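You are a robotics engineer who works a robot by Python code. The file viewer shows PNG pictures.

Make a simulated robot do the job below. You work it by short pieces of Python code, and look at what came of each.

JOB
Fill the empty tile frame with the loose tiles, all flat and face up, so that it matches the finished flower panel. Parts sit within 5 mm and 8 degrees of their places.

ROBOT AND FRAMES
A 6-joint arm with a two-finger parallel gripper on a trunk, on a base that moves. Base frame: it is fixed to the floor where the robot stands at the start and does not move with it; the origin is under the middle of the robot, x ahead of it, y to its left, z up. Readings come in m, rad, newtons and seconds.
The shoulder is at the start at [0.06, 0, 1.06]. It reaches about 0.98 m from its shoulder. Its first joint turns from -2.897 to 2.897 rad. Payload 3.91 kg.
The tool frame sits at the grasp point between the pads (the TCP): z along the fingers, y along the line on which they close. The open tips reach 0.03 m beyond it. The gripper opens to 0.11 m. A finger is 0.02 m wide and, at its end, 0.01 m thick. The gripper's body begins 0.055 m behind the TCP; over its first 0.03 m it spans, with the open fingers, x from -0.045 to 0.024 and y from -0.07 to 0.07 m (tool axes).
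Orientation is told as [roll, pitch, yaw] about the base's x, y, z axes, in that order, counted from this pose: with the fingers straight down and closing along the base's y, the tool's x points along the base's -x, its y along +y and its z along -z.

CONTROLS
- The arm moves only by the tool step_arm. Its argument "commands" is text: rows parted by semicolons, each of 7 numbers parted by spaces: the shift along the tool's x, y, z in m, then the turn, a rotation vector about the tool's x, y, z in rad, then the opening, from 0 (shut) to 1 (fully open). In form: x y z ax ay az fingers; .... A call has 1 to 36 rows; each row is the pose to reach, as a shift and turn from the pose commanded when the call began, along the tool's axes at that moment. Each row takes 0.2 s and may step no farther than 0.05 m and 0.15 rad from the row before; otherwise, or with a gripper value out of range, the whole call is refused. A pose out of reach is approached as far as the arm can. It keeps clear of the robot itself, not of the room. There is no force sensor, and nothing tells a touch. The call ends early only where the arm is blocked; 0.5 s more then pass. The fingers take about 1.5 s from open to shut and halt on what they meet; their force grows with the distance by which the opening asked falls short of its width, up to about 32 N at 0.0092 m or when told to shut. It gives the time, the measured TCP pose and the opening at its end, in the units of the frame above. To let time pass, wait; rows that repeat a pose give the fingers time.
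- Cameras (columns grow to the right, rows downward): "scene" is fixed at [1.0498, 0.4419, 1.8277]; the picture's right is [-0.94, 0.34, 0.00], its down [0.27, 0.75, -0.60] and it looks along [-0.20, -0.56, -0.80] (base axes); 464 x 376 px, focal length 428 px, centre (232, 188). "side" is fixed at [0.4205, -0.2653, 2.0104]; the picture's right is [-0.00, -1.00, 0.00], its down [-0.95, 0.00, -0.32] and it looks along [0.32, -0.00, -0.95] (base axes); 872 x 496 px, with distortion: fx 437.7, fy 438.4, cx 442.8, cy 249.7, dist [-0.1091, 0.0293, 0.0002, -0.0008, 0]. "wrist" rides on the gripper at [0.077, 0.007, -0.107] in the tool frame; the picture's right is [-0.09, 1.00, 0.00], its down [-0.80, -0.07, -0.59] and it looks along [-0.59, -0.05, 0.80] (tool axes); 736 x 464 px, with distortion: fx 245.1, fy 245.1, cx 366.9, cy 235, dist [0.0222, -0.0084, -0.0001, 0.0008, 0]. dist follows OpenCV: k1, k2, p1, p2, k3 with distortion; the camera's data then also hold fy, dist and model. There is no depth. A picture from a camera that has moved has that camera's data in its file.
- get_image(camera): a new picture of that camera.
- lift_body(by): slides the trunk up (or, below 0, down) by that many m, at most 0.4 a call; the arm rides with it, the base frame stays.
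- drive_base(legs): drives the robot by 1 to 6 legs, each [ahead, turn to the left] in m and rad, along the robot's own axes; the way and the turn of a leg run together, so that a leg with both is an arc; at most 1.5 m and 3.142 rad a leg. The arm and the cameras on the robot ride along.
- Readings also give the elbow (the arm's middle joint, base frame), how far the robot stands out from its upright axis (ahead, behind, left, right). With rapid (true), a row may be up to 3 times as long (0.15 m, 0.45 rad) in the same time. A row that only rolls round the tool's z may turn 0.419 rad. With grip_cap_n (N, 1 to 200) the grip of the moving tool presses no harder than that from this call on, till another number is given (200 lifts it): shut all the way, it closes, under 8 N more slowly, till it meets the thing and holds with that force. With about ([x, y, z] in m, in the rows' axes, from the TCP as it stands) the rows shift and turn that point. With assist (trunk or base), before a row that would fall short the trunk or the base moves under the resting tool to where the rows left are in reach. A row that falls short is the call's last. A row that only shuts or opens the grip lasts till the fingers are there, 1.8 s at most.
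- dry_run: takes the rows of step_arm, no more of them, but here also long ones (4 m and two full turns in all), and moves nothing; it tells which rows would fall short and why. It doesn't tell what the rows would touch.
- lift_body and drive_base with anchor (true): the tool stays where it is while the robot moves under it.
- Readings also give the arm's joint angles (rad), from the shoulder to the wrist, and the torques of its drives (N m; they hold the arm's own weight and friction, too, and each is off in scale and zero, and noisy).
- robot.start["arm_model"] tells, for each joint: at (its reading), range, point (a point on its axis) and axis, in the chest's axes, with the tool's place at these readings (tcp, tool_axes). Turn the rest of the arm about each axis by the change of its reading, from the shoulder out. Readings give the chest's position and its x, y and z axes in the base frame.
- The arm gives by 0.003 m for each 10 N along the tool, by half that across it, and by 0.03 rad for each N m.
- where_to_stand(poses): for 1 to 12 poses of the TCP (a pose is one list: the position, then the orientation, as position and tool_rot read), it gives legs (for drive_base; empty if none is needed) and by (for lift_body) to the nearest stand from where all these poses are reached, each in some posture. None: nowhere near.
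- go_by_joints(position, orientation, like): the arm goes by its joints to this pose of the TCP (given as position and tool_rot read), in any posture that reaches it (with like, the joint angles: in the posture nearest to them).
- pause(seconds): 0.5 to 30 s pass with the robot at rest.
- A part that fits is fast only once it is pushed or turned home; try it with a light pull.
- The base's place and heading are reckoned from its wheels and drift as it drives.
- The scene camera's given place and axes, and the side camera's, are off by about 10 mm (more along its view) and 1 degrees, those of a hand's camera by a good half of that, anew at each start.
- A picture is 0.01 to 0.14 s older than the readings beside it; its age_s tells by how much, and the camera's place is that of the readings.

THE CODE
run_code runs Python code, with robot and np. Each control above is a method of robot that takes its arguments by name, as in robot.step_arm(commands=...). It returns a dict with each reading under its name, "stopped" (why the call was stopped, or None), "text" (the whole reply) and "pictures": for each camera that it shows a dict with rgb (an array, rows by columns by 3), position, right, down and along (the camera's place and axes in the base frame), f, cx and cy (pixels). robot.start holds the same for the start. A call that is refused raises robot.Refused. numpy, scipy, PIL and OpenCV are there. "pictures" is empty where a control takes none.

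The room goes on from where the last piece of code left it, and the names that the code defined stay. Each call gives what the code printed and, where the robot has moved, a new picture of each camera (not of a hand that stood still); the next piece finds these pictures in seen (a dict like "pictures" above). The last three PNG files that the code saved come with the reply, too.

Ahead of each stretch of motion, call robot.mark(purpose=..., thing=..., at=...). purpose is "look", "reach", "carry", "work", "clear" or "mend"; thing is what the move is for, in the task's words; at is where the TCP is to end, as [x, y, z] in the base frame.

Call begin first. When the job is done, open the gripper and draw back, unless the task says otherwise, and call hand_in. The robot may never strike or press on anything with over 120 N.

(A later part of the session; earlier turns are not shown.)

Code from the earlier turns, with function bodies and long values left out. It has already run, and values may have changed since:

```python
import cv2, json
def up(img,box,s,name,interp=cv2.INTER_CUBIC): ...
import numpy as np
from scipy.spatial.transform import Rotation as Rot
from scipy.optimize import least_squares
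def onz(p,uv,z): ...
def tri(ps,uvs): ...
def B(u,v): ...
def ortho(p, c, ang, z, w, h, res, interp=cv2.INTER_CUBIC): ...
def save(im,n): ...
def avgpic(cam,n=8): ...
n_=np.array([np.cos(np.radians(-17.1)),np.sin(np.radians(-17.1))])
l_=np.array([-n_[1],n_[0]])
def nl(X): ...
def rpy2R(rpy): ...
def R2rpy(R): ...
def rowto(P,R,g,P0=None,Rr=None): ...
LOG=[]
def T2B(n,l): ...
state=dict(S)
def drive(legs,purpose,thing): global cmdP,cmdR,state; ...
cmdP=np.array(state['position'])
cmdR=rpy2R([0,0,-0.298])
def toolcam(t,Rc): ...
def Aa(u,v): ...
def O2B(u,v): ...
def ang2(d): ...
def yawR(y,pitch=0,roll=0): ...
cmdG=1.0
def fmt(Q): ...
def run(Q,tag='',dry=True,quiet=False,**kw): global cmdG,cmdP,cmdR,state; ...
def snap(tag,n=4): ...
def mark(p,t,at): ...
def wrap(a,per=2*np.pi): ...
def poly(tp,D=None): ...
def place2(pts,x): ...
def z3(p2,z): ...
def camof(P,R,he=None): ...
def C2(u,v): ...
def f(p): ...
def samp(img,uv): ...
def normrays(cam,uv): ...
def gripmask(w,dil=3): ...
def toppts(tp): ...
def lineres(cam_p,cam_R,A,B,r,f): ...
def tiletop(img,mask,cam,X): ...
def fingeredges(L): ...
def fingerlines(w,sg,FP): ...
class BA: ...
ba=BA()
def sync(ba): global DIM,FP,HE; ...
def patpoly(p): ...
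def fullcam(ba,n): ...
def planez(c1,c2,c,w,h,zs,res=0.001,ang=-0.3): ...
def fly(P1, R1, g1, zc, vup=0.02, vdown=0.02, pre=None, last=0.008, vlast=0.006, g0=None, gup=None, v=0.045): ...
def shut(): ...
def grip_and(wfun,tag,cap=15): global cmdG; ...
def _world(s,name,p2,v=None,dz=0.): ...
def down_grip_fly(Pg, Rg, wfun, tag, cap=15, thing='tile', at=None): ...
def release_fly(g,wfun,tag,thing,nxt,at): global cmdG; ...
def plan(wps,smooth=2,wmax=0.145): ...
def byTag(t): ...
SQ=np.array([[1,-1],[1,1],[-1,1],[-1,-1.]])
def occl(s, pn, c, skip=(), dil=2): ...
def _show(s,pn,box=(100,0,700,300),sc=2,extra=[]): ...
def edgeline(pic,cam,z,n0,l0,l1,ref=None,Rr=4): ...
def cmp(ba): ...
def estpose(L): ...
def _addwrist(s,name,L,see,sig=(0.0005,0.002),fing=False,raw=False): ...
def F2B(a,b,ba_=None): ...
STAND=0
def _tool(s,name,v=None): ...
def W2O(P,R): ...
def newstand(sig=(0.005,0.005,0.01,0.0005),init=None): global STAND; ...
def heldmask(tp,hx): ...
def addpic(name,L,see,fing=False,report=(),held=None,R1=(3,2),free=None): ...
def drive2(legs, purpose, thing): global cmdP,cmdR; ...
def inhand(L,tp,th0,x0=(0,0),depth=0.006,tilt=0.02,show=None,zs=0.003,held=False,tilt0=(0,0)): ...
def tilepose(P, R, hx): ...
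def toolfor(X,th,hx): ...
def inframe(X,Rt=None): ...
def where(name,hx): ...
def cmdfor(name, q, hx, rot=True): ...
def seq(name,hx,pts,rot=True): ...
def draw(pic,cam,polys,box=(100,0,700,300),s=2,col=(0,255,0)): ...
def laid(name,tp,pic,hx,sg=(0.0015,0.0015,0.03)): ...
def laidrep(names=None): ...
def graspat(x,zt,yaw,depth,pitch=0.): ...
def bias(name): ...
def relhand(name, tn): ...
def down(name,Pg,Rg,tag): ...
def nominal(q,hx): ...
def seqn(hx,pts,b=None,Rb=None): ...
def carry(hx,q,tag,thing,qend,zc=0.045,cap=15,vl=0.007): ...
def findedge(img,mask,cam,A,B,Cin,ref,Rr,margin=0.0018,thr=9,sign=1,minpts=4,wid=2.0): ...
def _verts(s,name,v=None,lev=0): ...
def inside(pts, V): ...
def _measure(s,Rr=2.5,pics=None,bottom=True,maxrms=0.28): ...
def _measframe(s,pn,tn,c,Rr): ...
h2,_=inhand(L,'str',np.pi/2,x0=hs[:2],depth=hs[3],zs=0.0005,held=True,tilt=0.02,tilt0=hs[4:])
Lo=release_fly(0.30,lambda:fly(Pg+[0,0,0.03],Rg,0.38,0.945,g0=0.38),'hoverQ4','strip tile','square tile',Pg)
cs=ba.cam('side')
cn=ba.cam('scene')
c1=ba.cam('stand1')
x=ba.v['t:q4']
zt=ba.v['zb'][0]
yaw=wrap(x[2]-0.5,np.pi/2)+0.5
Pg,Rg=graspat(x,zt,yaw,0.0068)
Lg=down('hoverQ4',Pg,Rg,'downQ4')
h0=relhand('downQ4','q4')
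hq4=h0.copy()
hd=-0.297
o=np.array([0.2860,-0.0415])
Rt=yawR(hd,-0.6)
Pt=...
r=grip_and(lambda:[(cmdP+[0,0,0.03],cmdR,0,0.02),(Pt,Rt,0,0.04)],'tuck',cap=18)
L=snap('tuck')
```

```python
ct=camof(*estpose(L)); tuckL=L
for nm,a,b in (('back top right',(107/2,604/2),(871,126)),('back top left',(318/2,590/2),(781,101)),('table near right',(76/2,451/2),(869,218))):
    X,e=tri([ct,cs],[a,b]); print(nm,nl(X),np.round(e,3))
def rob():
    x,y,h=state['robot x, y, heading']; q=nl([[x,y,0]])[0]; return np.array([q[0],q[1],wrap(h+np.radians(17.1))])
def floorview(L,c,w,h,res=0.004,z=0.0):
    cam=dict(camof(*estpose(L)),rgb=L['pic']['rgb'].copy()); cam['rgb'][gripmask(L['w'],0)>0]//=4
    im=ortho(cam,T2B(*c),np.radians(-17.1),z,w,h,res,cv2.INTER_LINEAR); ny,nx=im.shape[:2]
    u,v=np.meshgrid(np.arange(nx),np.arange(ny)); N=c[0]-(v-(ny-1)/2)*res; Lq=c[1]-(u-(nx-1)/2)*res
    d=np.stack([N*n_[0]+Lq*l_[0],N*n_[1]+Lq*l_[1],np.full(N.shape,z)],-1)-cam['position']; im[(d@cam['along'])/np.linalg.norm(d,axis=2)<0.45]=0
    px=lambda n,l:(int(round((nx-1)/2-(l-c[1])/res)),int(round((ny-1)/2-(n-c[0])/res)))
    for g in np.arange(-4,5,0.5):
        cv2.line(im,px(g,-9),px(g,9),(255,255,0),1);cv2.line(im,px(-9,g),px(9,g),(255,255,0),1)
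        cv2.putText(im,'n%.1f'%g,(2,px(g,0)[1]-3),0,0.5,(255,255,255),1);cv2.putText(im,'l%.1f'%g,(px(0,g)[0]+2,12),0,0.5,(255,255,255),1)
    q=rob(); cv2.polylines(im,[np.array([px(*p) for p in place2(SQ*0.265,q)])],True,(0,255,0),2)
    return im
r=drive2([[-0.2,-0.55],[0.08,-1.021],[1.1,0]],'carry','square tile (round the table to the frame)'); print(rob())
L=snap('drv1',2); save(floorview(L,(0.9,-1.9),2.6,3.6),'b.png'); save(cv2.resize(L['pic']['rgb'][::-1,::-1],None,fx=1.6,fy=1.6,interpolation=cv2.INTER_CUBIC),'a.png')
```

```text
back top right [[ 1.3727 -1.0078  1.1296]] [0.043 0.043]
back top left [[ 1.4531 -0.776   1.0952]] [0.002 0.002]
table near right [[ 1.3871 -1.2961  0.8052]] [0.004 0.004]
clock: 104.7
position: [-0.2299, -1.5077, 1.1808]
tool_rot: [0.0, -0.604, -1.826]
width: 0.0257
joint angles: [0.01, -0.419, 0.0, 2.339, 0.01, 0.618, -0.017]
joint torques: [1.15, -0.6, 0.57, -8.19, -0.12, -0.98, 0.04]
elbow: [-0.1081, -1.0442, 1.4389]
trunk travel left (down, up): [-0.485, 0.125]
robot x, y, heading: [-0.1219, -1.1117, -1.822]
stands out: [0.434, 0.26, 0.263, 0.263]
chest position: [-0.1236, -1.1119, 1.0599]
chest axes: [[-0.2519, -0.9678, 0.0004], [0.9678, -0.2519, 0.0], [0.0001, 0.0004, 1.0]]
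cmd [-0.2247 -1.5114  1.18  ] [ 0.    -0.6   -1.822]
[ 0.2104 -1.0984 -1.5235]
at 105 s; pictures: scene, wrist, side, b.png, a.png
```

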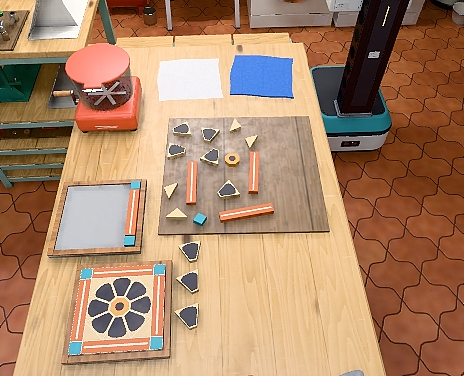

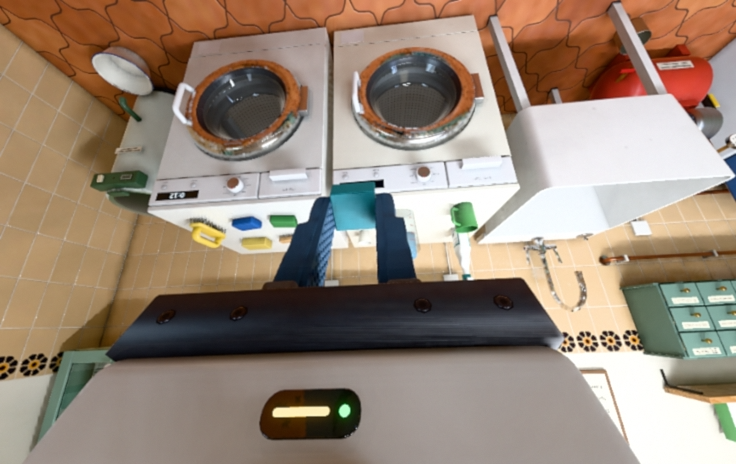

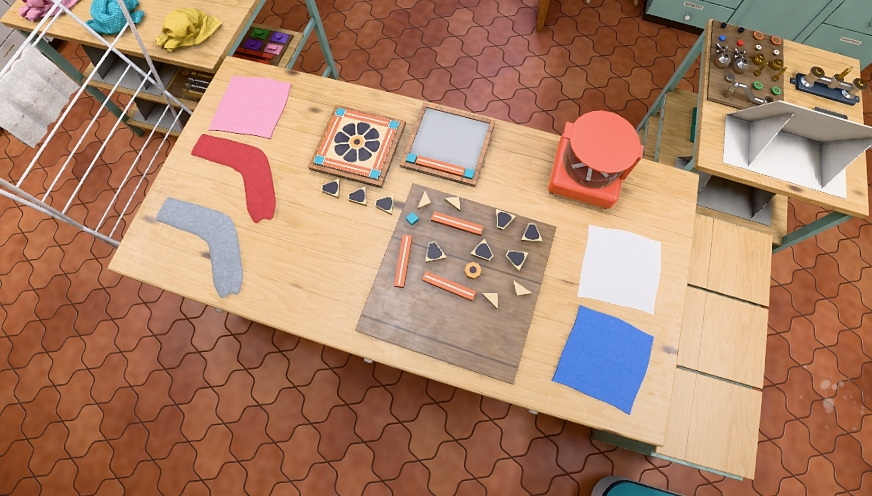

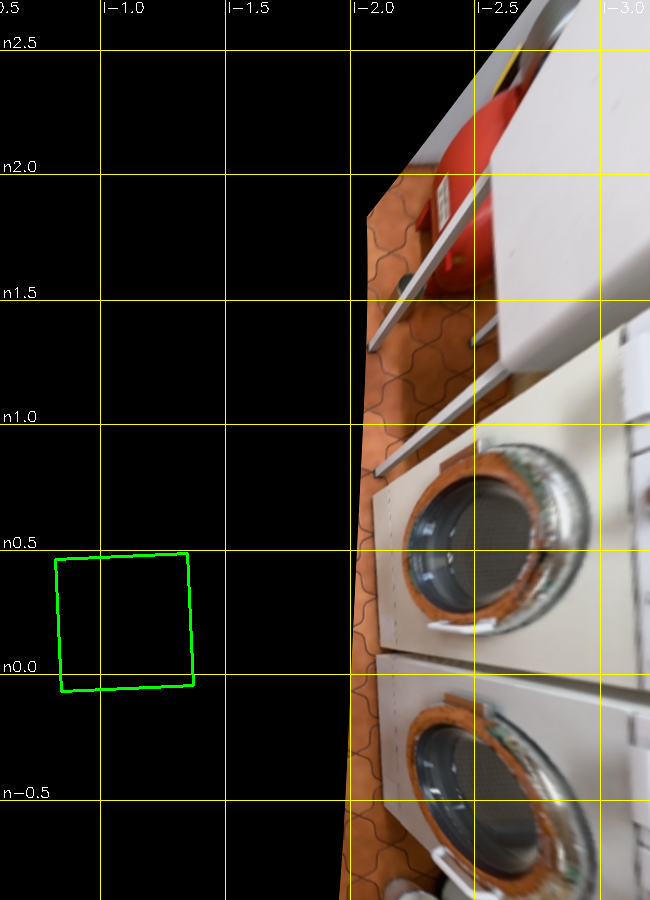

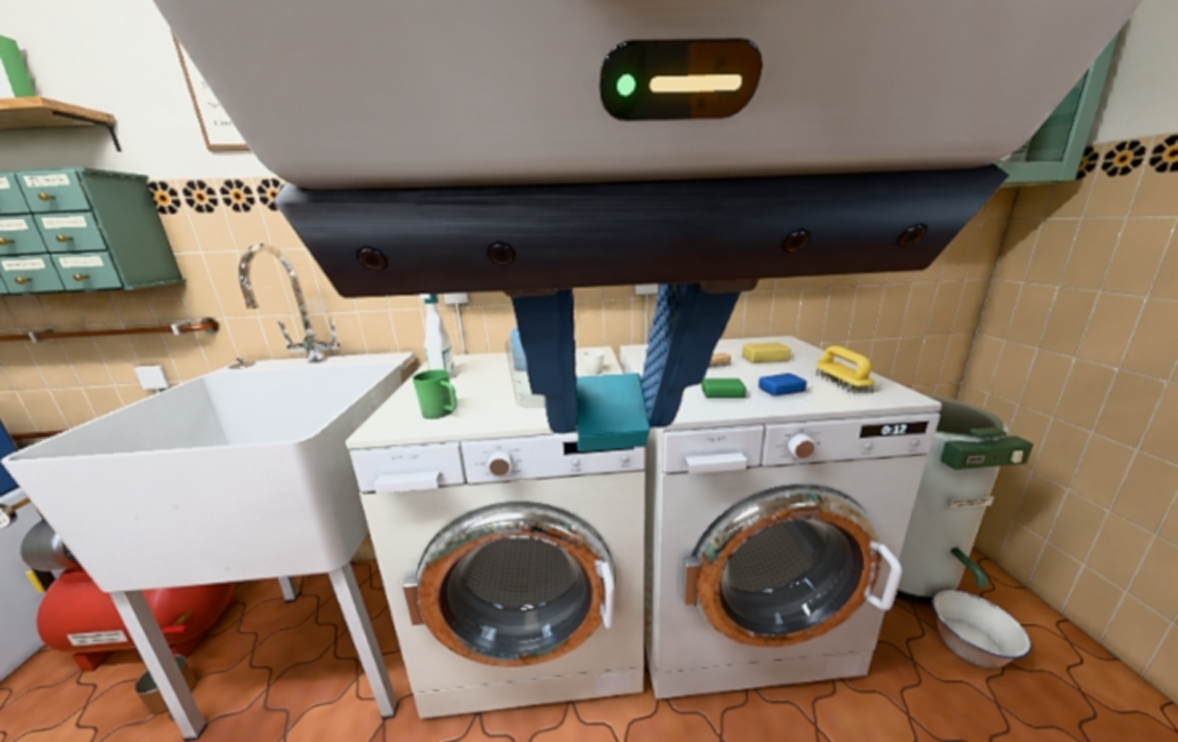

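```python
sA=avgpic('scene',3)
up(sA['rgb'],(140,0,464,170),4,'a.png'); up(L['pic']['rgb'],(300,0,660,120),4,'b.png')
```

```text
at 105 s; pictures: a.png, b.png
```

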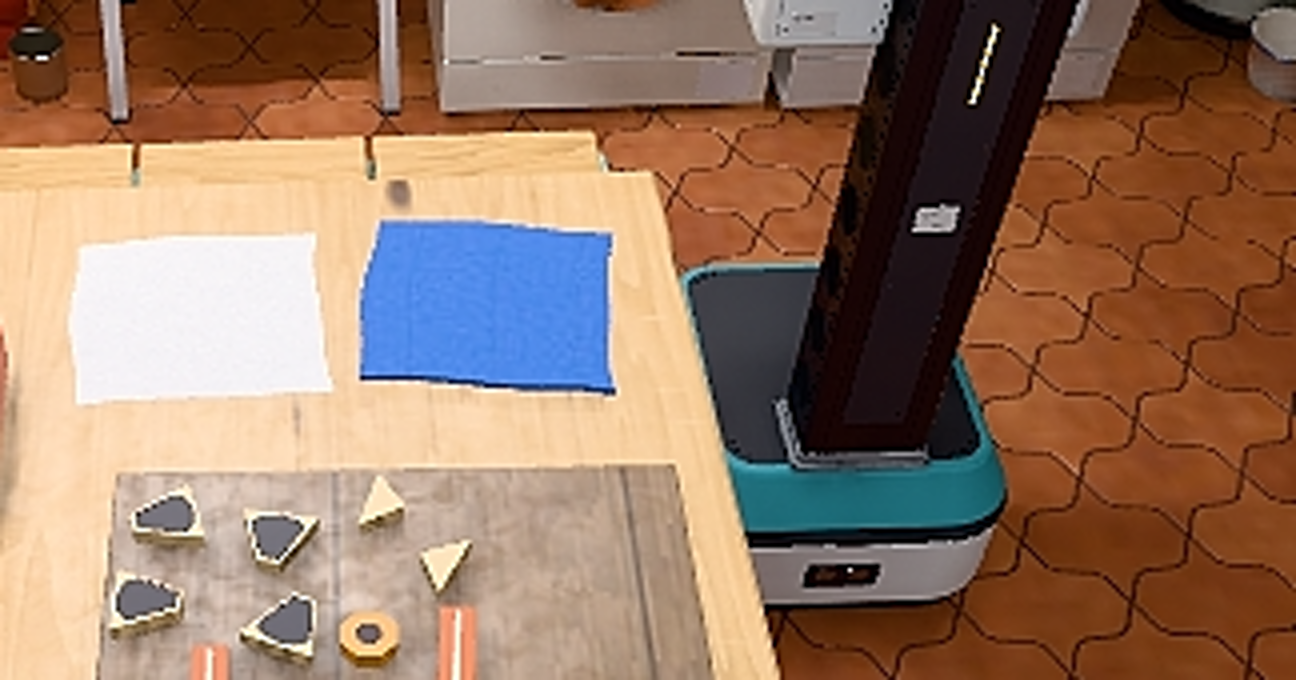

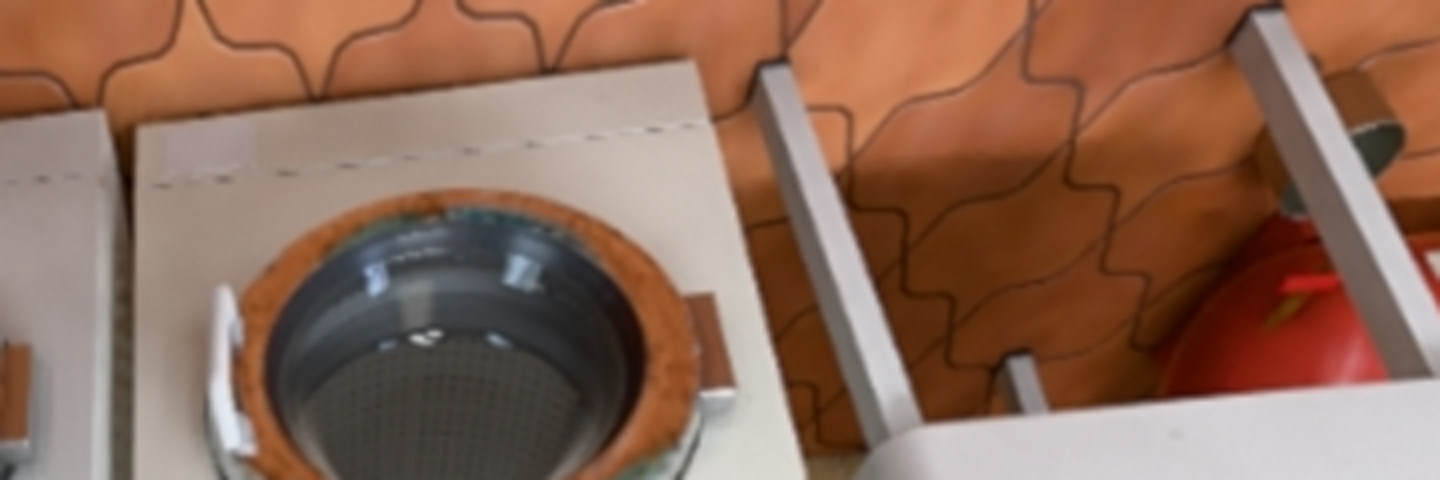

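```python
sc=lambda u,v:(140+(u+.5)/4-.5,(v+.5)/4-.5); wc=lambda u,v:(300+(u+.5)/4-.5,(v+.5)/4-.5)
Wm=nl(onz(cn,[sc(120,122),sc(390,113),sc(441,111),sc(765,105)],0))[:,:2]
Wo=nl(onz(camof(*estpose(L)),[wc(1266,8),wc(775,62),wc(694,61),wc(137,126)],0))[:,:2]
print(Wm,Wo)
def fit2(A,B):
    # B = place2(A,x)
    return least_squares(lambda x:(place2(A,x)-B).ravel(),np.zeros(3)).x
COR=fit2(Wo,Wm); print(COR,place2(Wo,COR)-Wm)
def robtrue():
    q=rob(); return np.r_[place2(q[None,:2],COR)[0],q[2]+COR[2]]
print('robot',robtrue())
for z in(0.25,0.28,0.3): print(z,nl(onz(cn,[sc(790,466),sc(978,440),sc(950,355),sc(760,272)],z))[:,:2].ravel(), nl(onz(cs,[(620,476),(690,488)],z))[:,:2].ravel())
```

```text
[[ 1.1963 -2.099 ]
 [ 0.6978 -2.1063]
 [ 0.6029 -2.1086]
 [-0.0012 -2.1019]] [[ 1.3058 -2.0721]
 [ 0.8061 -2.0977]
 [ 0.7176 -2.0921]
 [ 0.114  -2.1227]]
[-0.0279  0.0198 -0.0398] [[-0.002  -0.0036]
 [-0.0037 -0.002 ]
 [ 0.0029  0.0094]
 [ 0.0027 -0.0038]]
robot [ 0.1386 -1.0861 -1.5633]
0.25 [ 0.234  -0.891  -0.0264 -0.9293 -0.0313 -1.1007  0.2008 -1.2939] [ 0.3837 -0.8467  0.4115 -1.1214]
0.28 [ 0.2459 -0.8601 -0.0096 -0.8977 -0.0144 -1.0659  0.2133 -1.2554] [ 0.3856 -0.8344  0.4129 -1.1044]
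0.3 [ 0.2538 -0.8395  0.0016 -0.8766 -0.0031 -1.0426  0.2217 -1.2297] [ 0.3869 -0.8261  0.4139 -1.093 ]
at 105 s; pictures: none, as the robot has not moved
```

```python
def deadreck(q,legs):
    x,y,h=q
    for a,t in legs:
        if abs(t)<1e-6: x+=a*np.cos(h);y+=a*np.sin(h)
        else:
            R=a/t; x+=R*(np.sin(h+t)-np.sin(h)); y+=-R*(np.cos(h+t)-np.cos(h)); h+=t
    return np.array([x,y,h])
def setpose(q):
    global COR
    o=rob(); d=q[2]-o[2]; COR=np.r_[q[:2]-place2(o[None,:2],[0,0,d])[0],d]
def truecam(L):
    P,R=estpose(L); q=nl([P])[0]; p=place2(q[None,:2],COR)[0]
    return camof(np.r_[T2B(*p),P[2]],Rot.from_euler('z',COR[2]).as_matrix()@R)
def floorview(L,c,w,h,res=0.004,z=0.0):
    cam=dict(truecam(L),rgb=L['pic']['rgb'].copy()); cam['rgb'][gripmask(L['w'],0)>0]//=4
    im=ortho(cam,T2B(*c),np.radians(-17.1),z,w,h,res,cv2.INTER_LINEAR); ny,nx=im.shape[:2]
    u,v=np.meshgrid(np.arange(nx),np.arange(ny)); N=c[0]-(v-(ny-1)/2)*res; Lq=c[1]-(u-(nx-1)/2)*res
    d=np.stack([N*n_[0]+Lq*l_[0],N*n_[1]+Lq*l_[1],np.full(N.shape,z)],-1)-cam['position']; im[(d@cam['along'])/np.linalg.norm(d,axis=2)<0.45]=0
    px=lambda n,l:(int(round((nx-1)/2-(l-c[1])/res)),int(round((ny-1)/2-(n-c[0])/res)))
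    for g in np.arange(-4,5,0.5):
        cv2.line(im,px(g,-9),px(g,9),(255,255,0),1);cv2.line(im,px(-9,g),px(9,g),(255,255,0),1)
        cv2.putText(im,'n%.1f'%g,(2,px(g,0)[1]-3),0,0.5,(255,255,255),1);cv2.putText(im,'l%.1f'%g,(px(0,g)[0]+2,12),0,0.5,(255,255,255),1)
    q=robtrue(); cv2.polylines(im,[np.array([px(*p) for p in place2(SQ*0.265,q)])],True,(0,255,0),2)
    return im
def go(legs):
    q=deadreck(robtrue(),legs); P0,R0_=np.array(state['position']),None
    import io,contextlib
    with contextlib.redirect_stdout(io.StringIO()): r=drive2(legs,'carry','square tile (round the table to the frame)')
    print('stopped',r['stopped'],'w',r['width'],'t',r['clock'],'by wheels',robtrue(),'by legs',q); setpose(q)
def upright(L): return cv2.resize(L['pic']['rgb'][::-1,::-1],None,fx=1.6,fy=1.6,interpolation=cv2.INTER_CUBIC)
go([[0.23,0],[0.578,1.563],[0.2,0]])
L=snap('drv2',2); save(floorview(L,(2.0,-1.5),3.0,3.4),'b.png'); save(upright(L),'a.png')
```

```text
stopped None w 0.0257 t 112.0 by wheels [ 0.7104 -1.7307 -0.1073] by legs [ 0.7099 -1.6832 -0.0003]
at 112 s; pictures: scene, wrist, side, b.png, a.png
```

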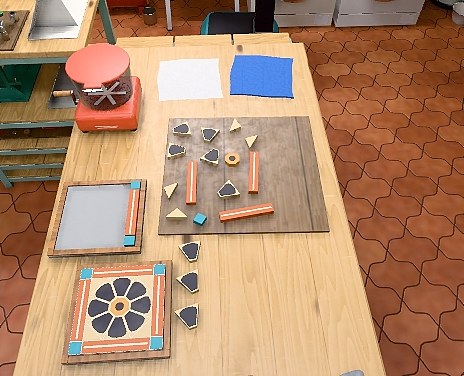

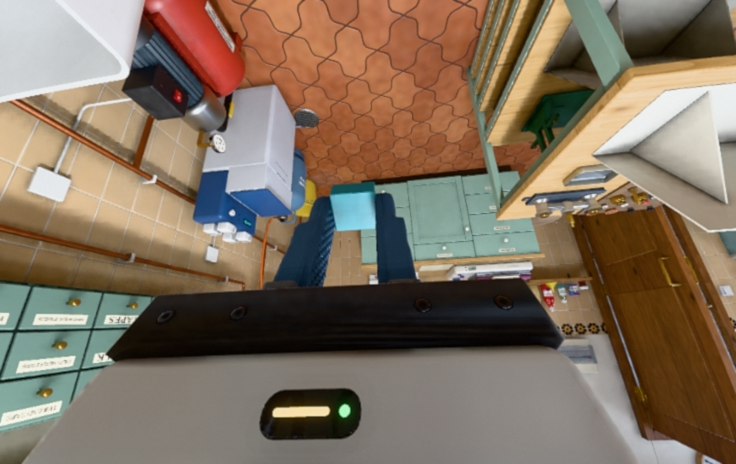

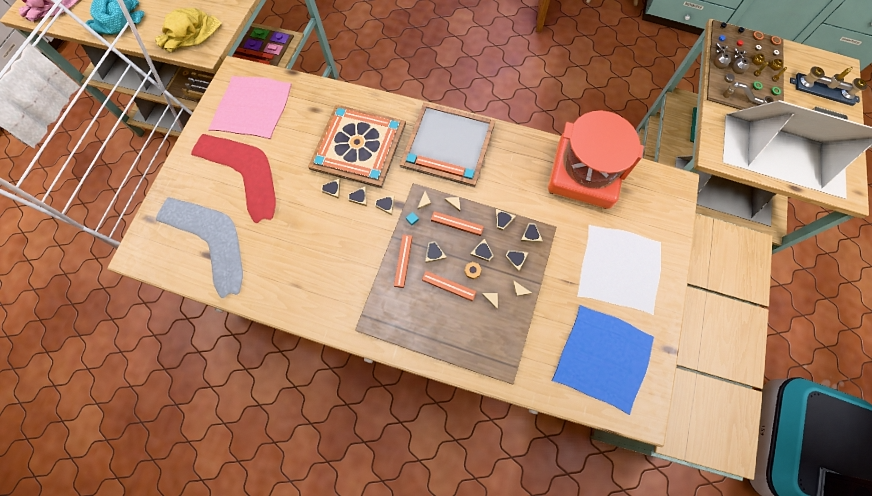

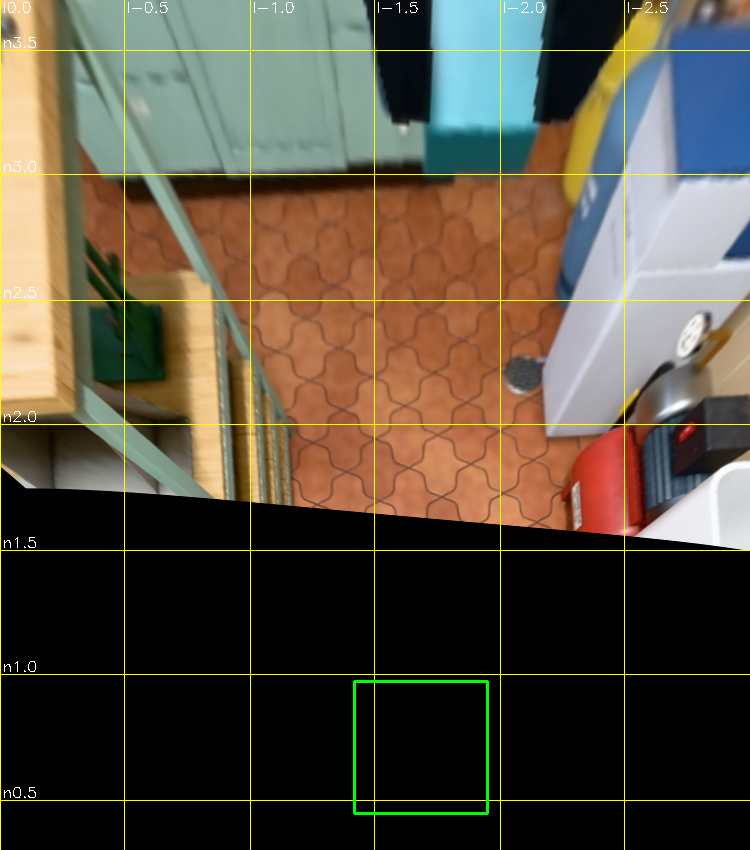

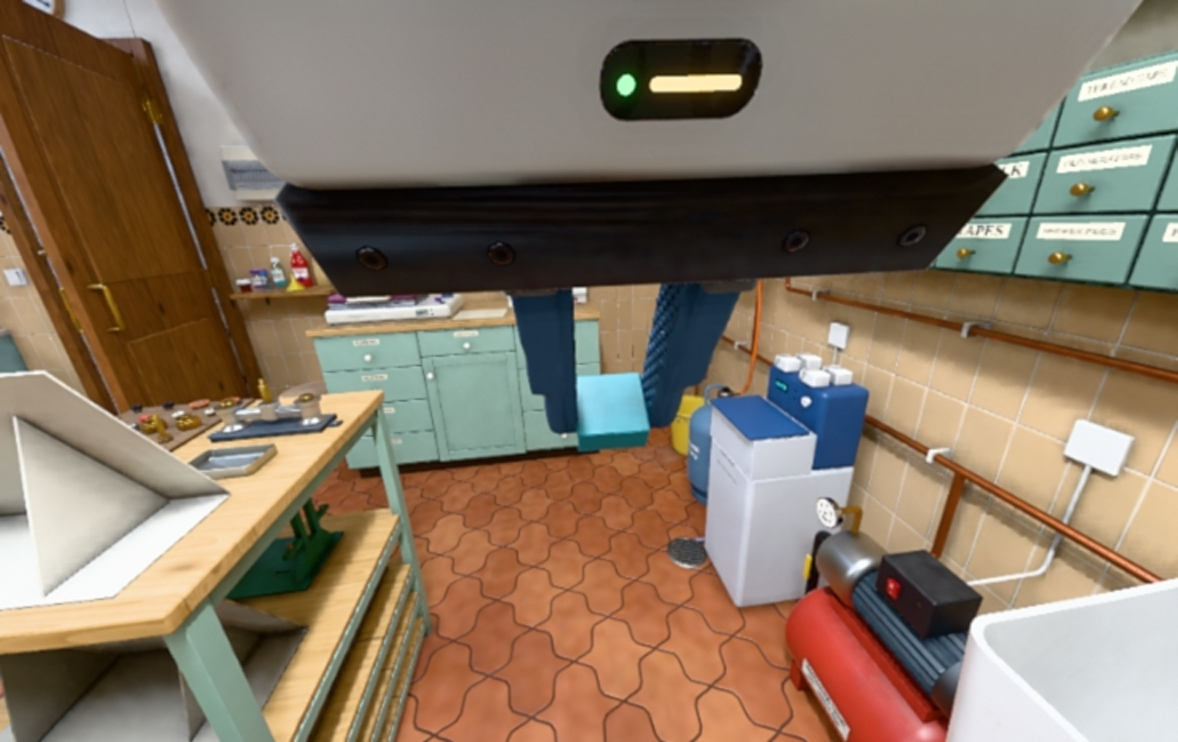

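```python
def U(u,v): return (735-((u+.5)/1.6-.5),463-((v+.5)/1.6-.5))
co=camof(*estpose(L))
Wo=np.vstack([nl(onz(co,[U(172,598),U(383,391)],0.805))[:,:2]])
print(Wo,np.linalg.norm(Wo[0]-Wo[1]))
Wm=np.array([[1.387,-1.296],[2.06,-1.296]])
COR=fit2(Wo,Wm); print('robot',robtrue())
print('cab base',nl(onz(truecam(L),[U(352,477),U(577,449)],0)),nl(onz(cs,[(643,19),(706,33)],0)))
for z in(0.2,0.25): print(z,nl(onz(cs,[(786,383),(770,470),(860,400)],z))[:,:2].ravel())
print('door',nl(onz(cs,[(541,31)],0)))
sd=avgpic('side',2); im=ortho(dict(cs,rgb=sd['rgb']),T2B(0.75,-1.65),np.radians(-17.1),0.25,0.9,0.9,0.0015); save(im,'a.png')
save(floorview(L,(2.0,-1.5),3.0,3.4),'b.png')
```

```text
[[ 1.5388 -1.2455]
 [ 2.2092 -1.2675]] 0.6707629980022127
robot [ 0.6728 -1.794  -0.0347]
cab base [[ 2.9055 -0.6567  0.    ]
 [ 2.9808 -1.8804  0.    ]] [[ 2.9296 -0.6665  0.    ]
 [ 2.9572 -1.0688  0.    ]]
0.2 [ 0.92   -1.5013  0.5586 -1.466   0.9389 -1.8371]
0.25 [ 0.9083 -1.4633  0.5569 -1.4289  0.9267 -1.7899]
door [[ 2.6171 -0.0767  0.    ]]
at 112 s; pictures: a.png, b.png
```

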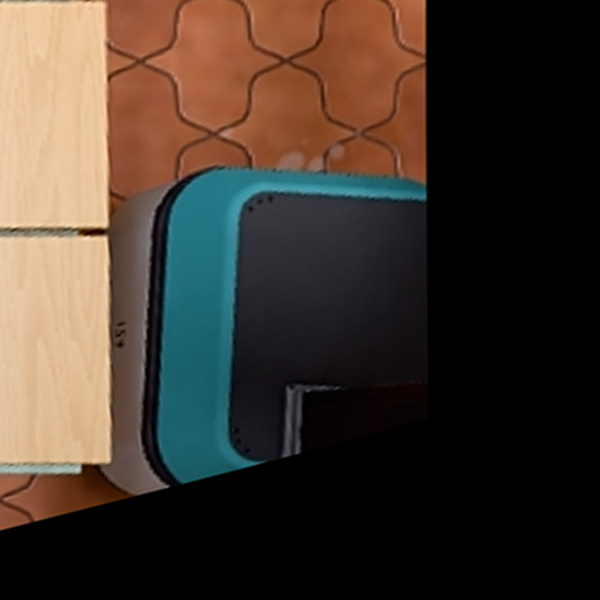

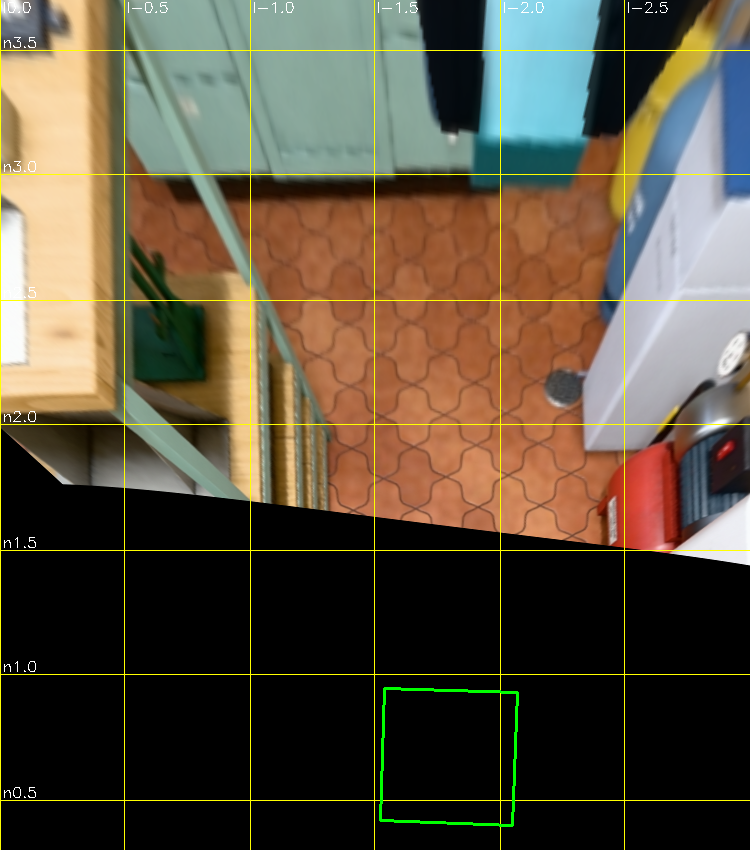

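```python
setpose(np.array([0.675,-1.745,-0.047]))
legs=[[0.3,0.14],[0.5,-0.09],[0.55,0],[0.66,1.59],[0.1,0]]
print([np.round(deadreck(robtrue(),legs[:i+1]),3) for i in range(len(legs))])
go(legs)
L=snap('drv3',2); save(floorview(L,(2.2,0.0),3.2,2.8),'b.png'); save(upright(L),'a.png')
```

```text
[array([ 0.975, -1.738,  0.093]), array([ 1.474, -1.714,  0.003]), array([ 2.024, -1.712,  0.003]), array([ 2.438, -1.288,  1.593]), array([ 2.435, -1.188,  1.593])]
stopped None w 0.0257 t 126.3 by wheels [ 2.524 -1.194  1.507] by legs [ 2.4355 -1.1882  1.593 ]
at 126 s; pictures: scene, wrist, side, b.png, a.png
```

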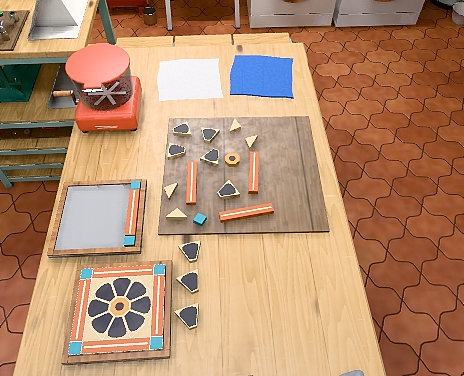

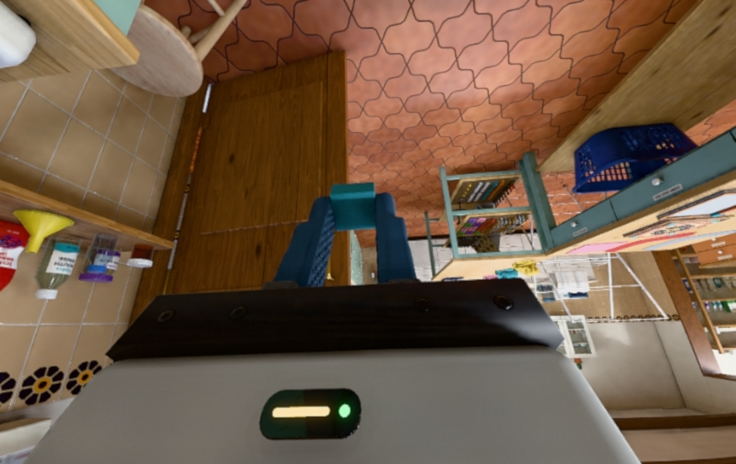

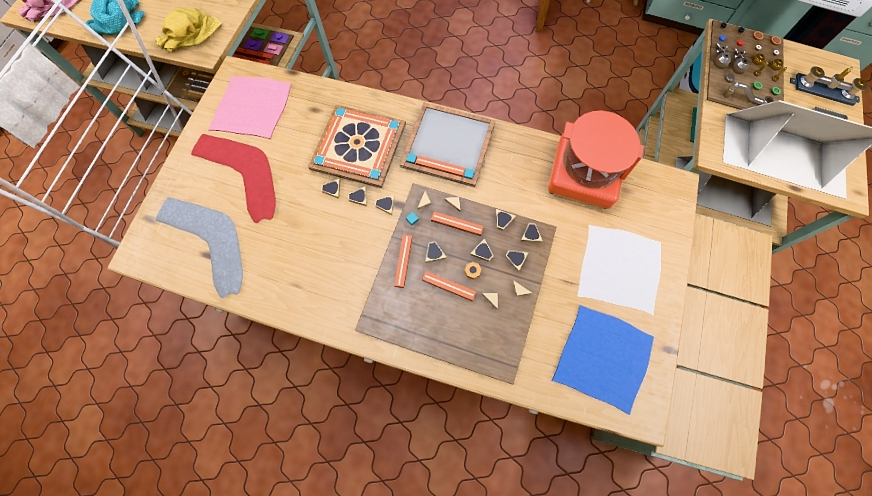

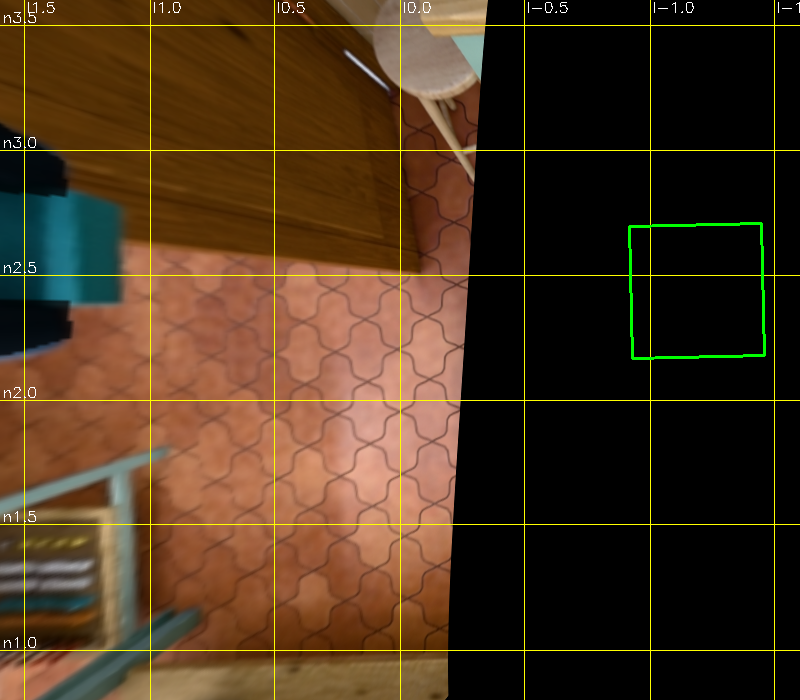

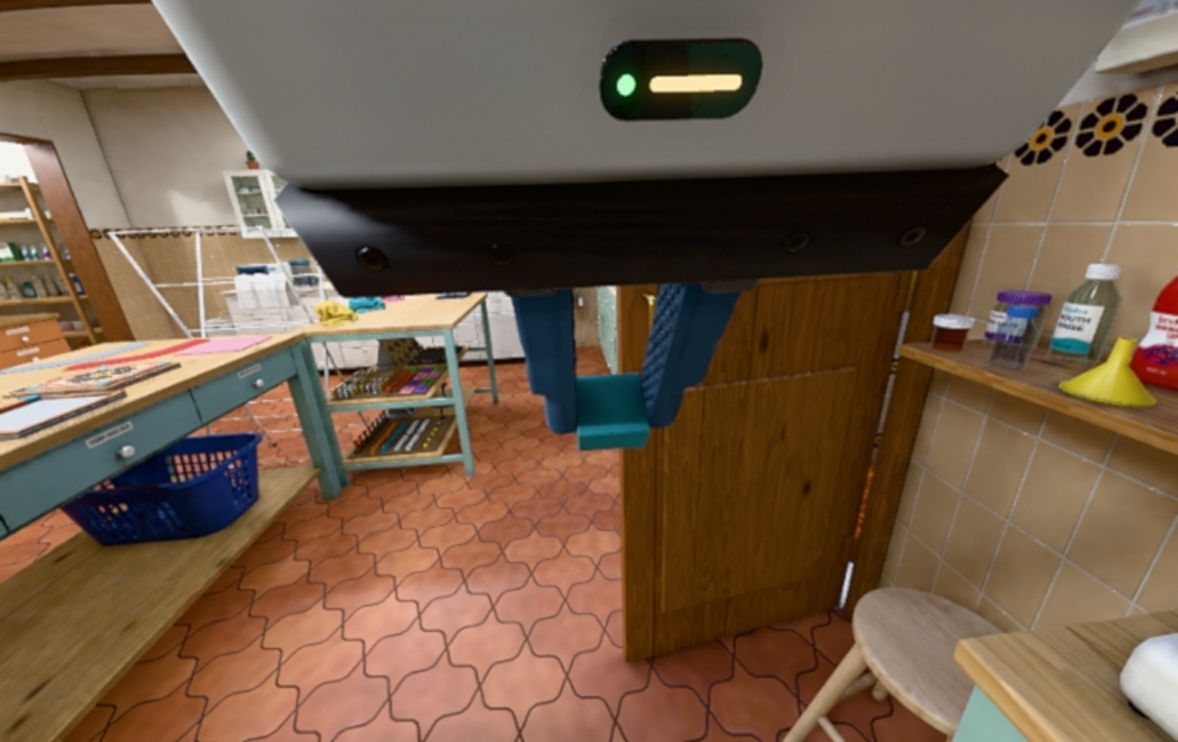

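```python
co=camof(*estpose(L))
door=nl(onz(co,[U(626,661)],0.005))[0,:2]; corner=nl(onz(co,[U(303,334)],0.839))[0,:2]; e1_=nl(onz(co,[U(0,457)],0.839))[0,:2]; frc=nl(onz(co,[U(126,394)],0.858))[0,:2]
sh=nl(onz(co,[U(317,470),U(30,738)],0.15))[:,:2]; leg=nl(onz(co,[U(338,499)],0))[:,:2]
def f(x):
    a,b,c_,d=place2(np.array([door,corner,e1_,frc]),x)
    return np.r_[(a-[2.617,-0.077])/0.02,(b-[1.317,0.927])/[0.02,0.05],(c_[0]-1.324)/0.015,(d-[1.311,0.2])/[0.015,0.03]]
s=least_squares(f,COR); COR=s.x; print(s.fun,'robot',robtrue(),'shelf',place2(sh,COR),'leg',place2(leg,COR))
save(floorview(L,(2.2,0.0),3.2,2.8),'b.png')
```

```text
[-1.1879  0.6914  1.004  -0.7513  0.3225 -0.1845 -0.5864] robot [ 2.4801 -1.1639  1.5569] shelf [[ 1.2124  0.9025]
 [ 1.1599 -0.1985]] leg [[1.2965 0.8626]]
at 126 s; pictures: b.png
```

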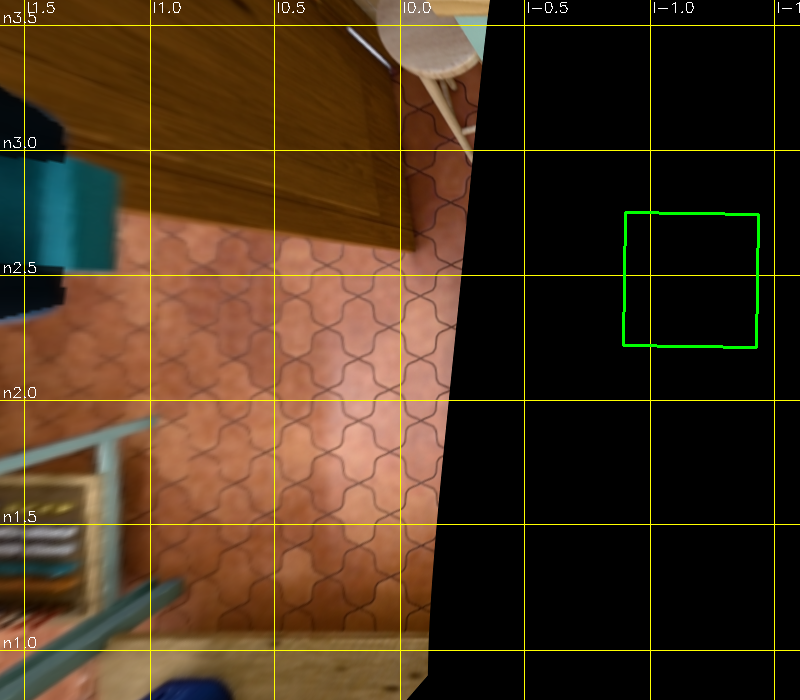

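```python
legs=[[0.40,0],[0.925,1.615]]
print([np.round(deadreck(robtrue(),legs[:i+1]),3) for i in range(len(legs))])
go(legs)
L=snap('drv4',3); save(upright(L),'a.png')
```

```text
[array([ 2.486, -0.764,  1.557]), array([ 1.896, -0.183,  3.172])]
stopped None w 0.0257 t 134.8 by wheels [ 1.9007 -0.1157  3.0229] by legs [ 1.8955 -0.1835  3.1719]
at 135 s; pictures: scene, wrist, side, a.png
```

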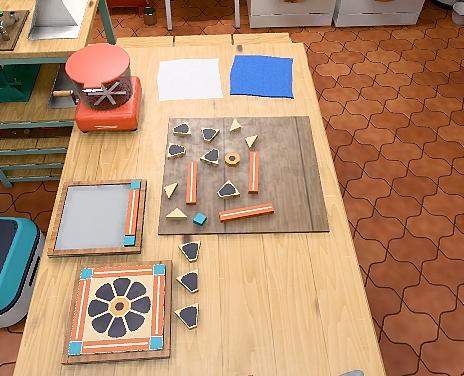

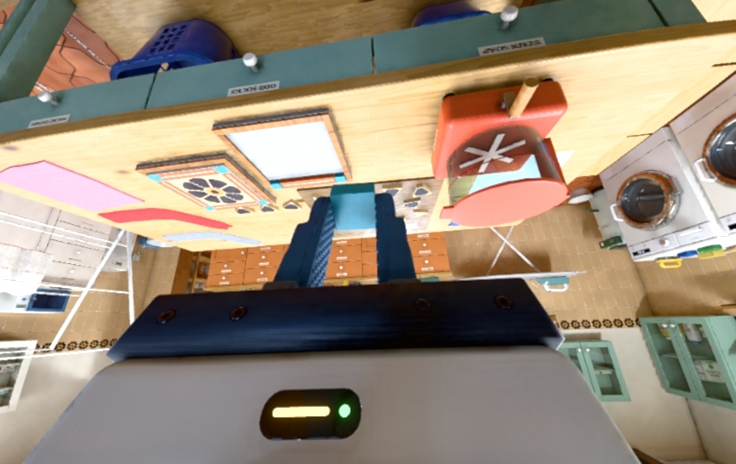

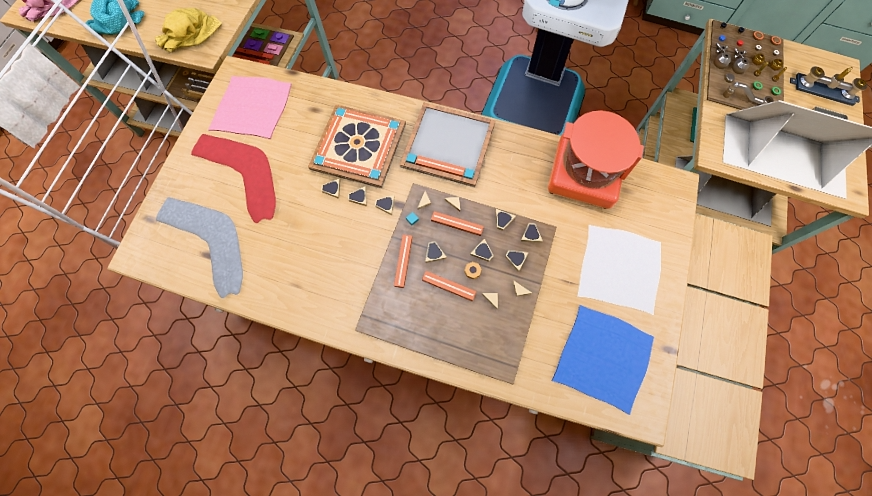

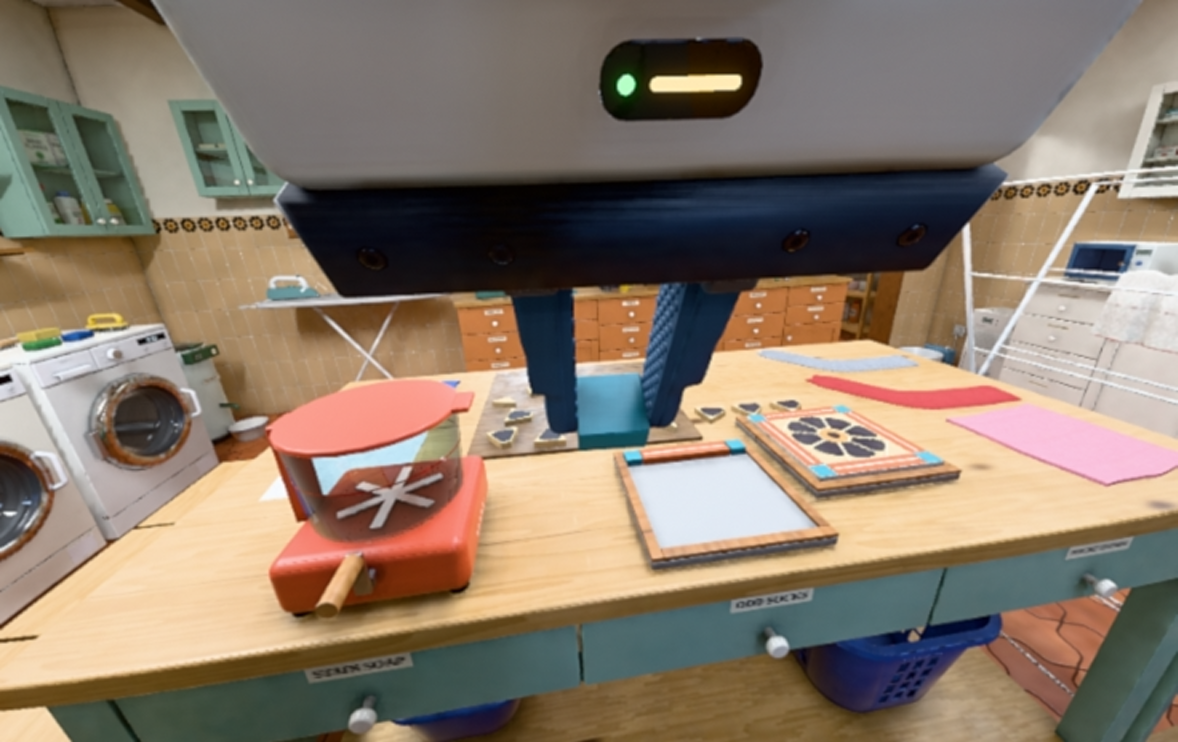

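```python
co=camof(*estpose(L))
Ofr=ba.verts('fr',lev=4); print(nl(Ofr))
Wo=onz(co,[U(652,561),U(838,533),U(742,438),U(615,452)],Ofr[0,2])[:,:2]
Wm=np.array([F2B(0.118,-0.118),F2B(0.118,0.118),F2B(-0.118,0.118),F2B(-0.118,-0.118)])
cc=np.r_[cmdP[:2],0]
x=fit2(Wo-cc[:2],Wm-cc[:2]); print(x,place2(Wo-cc[:2],x)-(Wm-cc[:2]))
newstand(sig=(0.05,0.05,0.1,0.0005),init=[x[0],x[1],x[2],0])
addpic('drv4',L,['fr','Q3','Q2','S4','pA','pB','wF','wG','wH'],held=('sq',hq4),R1=(4,3,2),report=['o2'],free=lambda k:k in('o2','p:drv4'))
def robW():
    x,y,h=state['robot x, y, heading']; o=ba.v['o%d'%STAND]; c=ba.oc[STAND]
    ch=np.array(state['chest position']); p=(np.array([x,y])+ch[:2])/2
    p=place2(p[None]-c[:2],[0,0,o[2]])[0]+c[:2]+o[:2]; return np.r_[nl([[*p,0]])[0,:2],wrap(h+o[2]+np.radians(17.1)-np.pi)+np.pi]
print('robot',robW())
cw=ba.cam('drv4')
print('table edge',nl(onz(cw,[U(20,683),U(600,592),U(1170,508)],0.839))[:,:2], 'crank',nl(tri([cw,cs],[U(326,610),(566,123)])[0]))
save(ba.show('drv4',(120,80,480,240),3),'a.png'); up(byTag('drv3')['pic']['rgb'],(500,110,620,270),6,'b.png')
```

```text
[[ 1.3117 -0.0335  0.8589]
 [ 1.3101  0.2024  0.8589]
 [ 1.0742  0.2008  0.8589]
 [ 1.0758 -0.0351  0.8589]]
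[-0.2359 -0.0011  0.1238] [[ 0.0017 -0.0011]
 [-0.0018 -0.0011]
 [-0.001  -0.0007]
 [ 0.0011  0.003 ]]
drv4 edges 20 med 0.54 bad 3
   p:drv4 [-0.  -0.  -0.   1.2  0.3 -0. ] [0.5 0.5 0.5 1.6 1.5 2. ]
   o2 [-236.4   -1.8  122.7   -0. ] [1.6 2.4 4.5 0.5]
robot [ 1.9452 -0.142   3.0752]
table edge [[ 1.3363 -0.6567]
 [ 1.3263 -0.0978]
 [ 1.3239  0.6774]] crank [[ 1.3603 -0.2945  0.9051]]
at 135 s; pictures: a.png, b.png
```

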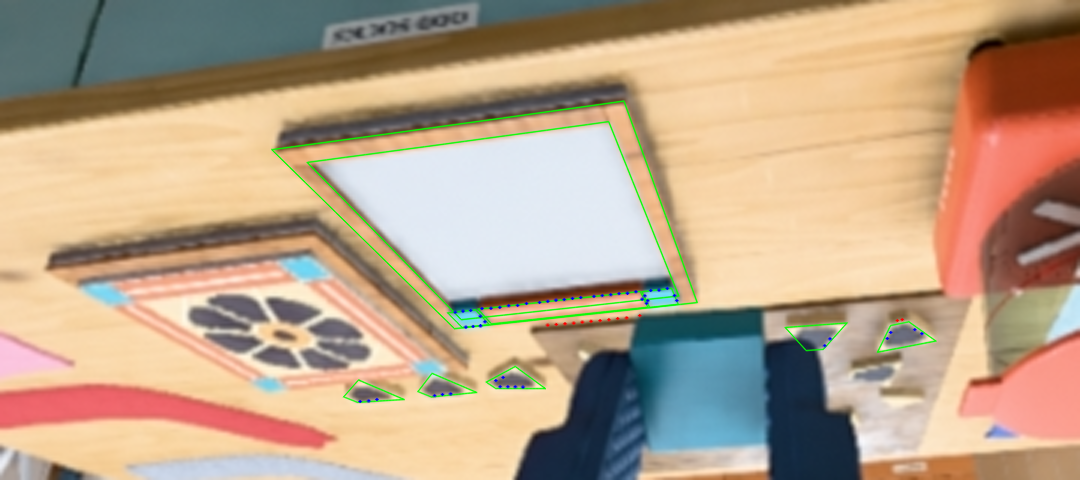

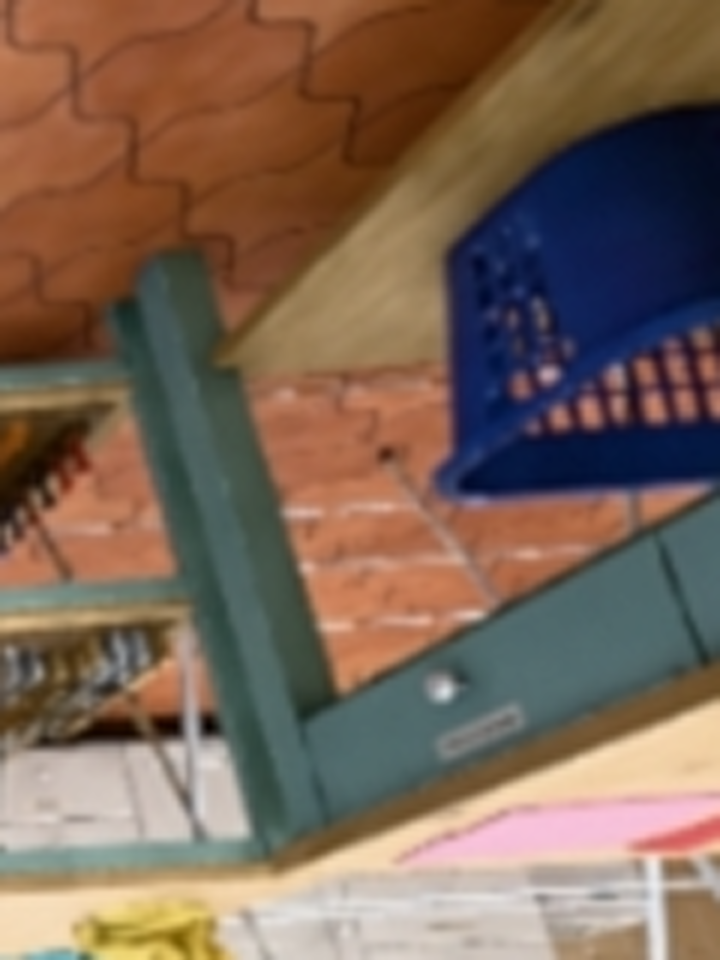

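```python
print('lid',nl(tri([cw,cs,cn],[U(372,415),(604,141),(98,63)])[0]),tri([cw,cs,cn],[U(372,415),(604,141),(98,63)])[1])
print('lid rim',nl(onz(cs,[(570,141),(638,141),(604,111),(604,171)],1.04))[:,:2].ravel())
print('base corners',nl(onz(cs,[(549,190),(610,207)],0.86))[:,:2].ravel(),'crank',nl(tri([cw,cn],[U(326,610),(53,94)])[0]))
def drive3(legs,purpose,thing):
    import io,contextlib
    with contextlib.redirect_stdout(io.StringIO()): r=drive2(legs,purpose,thing)
    print('stopped',r['stopped'],'t',r['clock'],'robot',robW(),'cmd',cmdP,R2rpy(cmdR),'read',r['position'],r['tool_rot'])
def nextstand(sig):
    # start the new stand's offset from the old one
    o=ba.v['o%d'%STAND].copy(); c=ba.oc[STAND]; c2=np.r_[cmdP[:2],0]
    p=place2((c2-c)[None,:2],[0,0,o[2]])[0]+c[:2]+o[:2]; newstand(sig,init=[*(p-c2[:2]),o[2],o[3]])
drive3([[0.15,0],[0.15,0.066]],'carry','square tile (round the table to the frame)')
nextstand((0.02,0.02,0.04,0.0007))
L=snap('drv5',3)
addpic('drv5',L,['fr','Q3','Q2','S4','pA','pB','wF','wG','wH','t1','t2','s1','q1','pD'],held=('sq',hq4),R1=(7,4,3,2),report=['o3'],free=lambda k:k in('o3','p:drv5'))
print(robW()); save(ba.show('drv5',(100,0,600,260),2),'a.png')
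```

```text
lid [[ 1.2143 -0.3414  1.0307]] [np.float64(0.001235404520852086), np.float64(0.0018690645068671168), np.float64(0.0014982655492792088)]
lid rim [ 1.1789 -0.2512  1.2363 -0.4252  1.3006 -0.3221  1.1194 -0.3522]
base corners [ 1.1219 -0.2481  1.1229 -0.4325] crank [[ 1.3806 -0.3373  0.9253]]
stopped None t 137.9 robot [ 1.6409 -0.127   3.1372] cmd [ 1.3869 -0.4428  1.18  ] [-0.    -0.6    2.727] read [1.3898, -0.4429, 1.1803] [0.005, -0.607, 2.719]
drv5 edges 64 med 0.94 bad 3
   p:drv5 [ 0.  -0.   0.2 -0.8  0.5 -0. ] [0.5 0.5 0.4 0.8 1.  2. ]
   o3 [-242.6  -38.9  122.     0.4] [0.7 0.6 2.1 0.5]
[ 1.6472 -0.1271  3.1365]
at 138 s; pictures: scene, wrist, side, a.png
```

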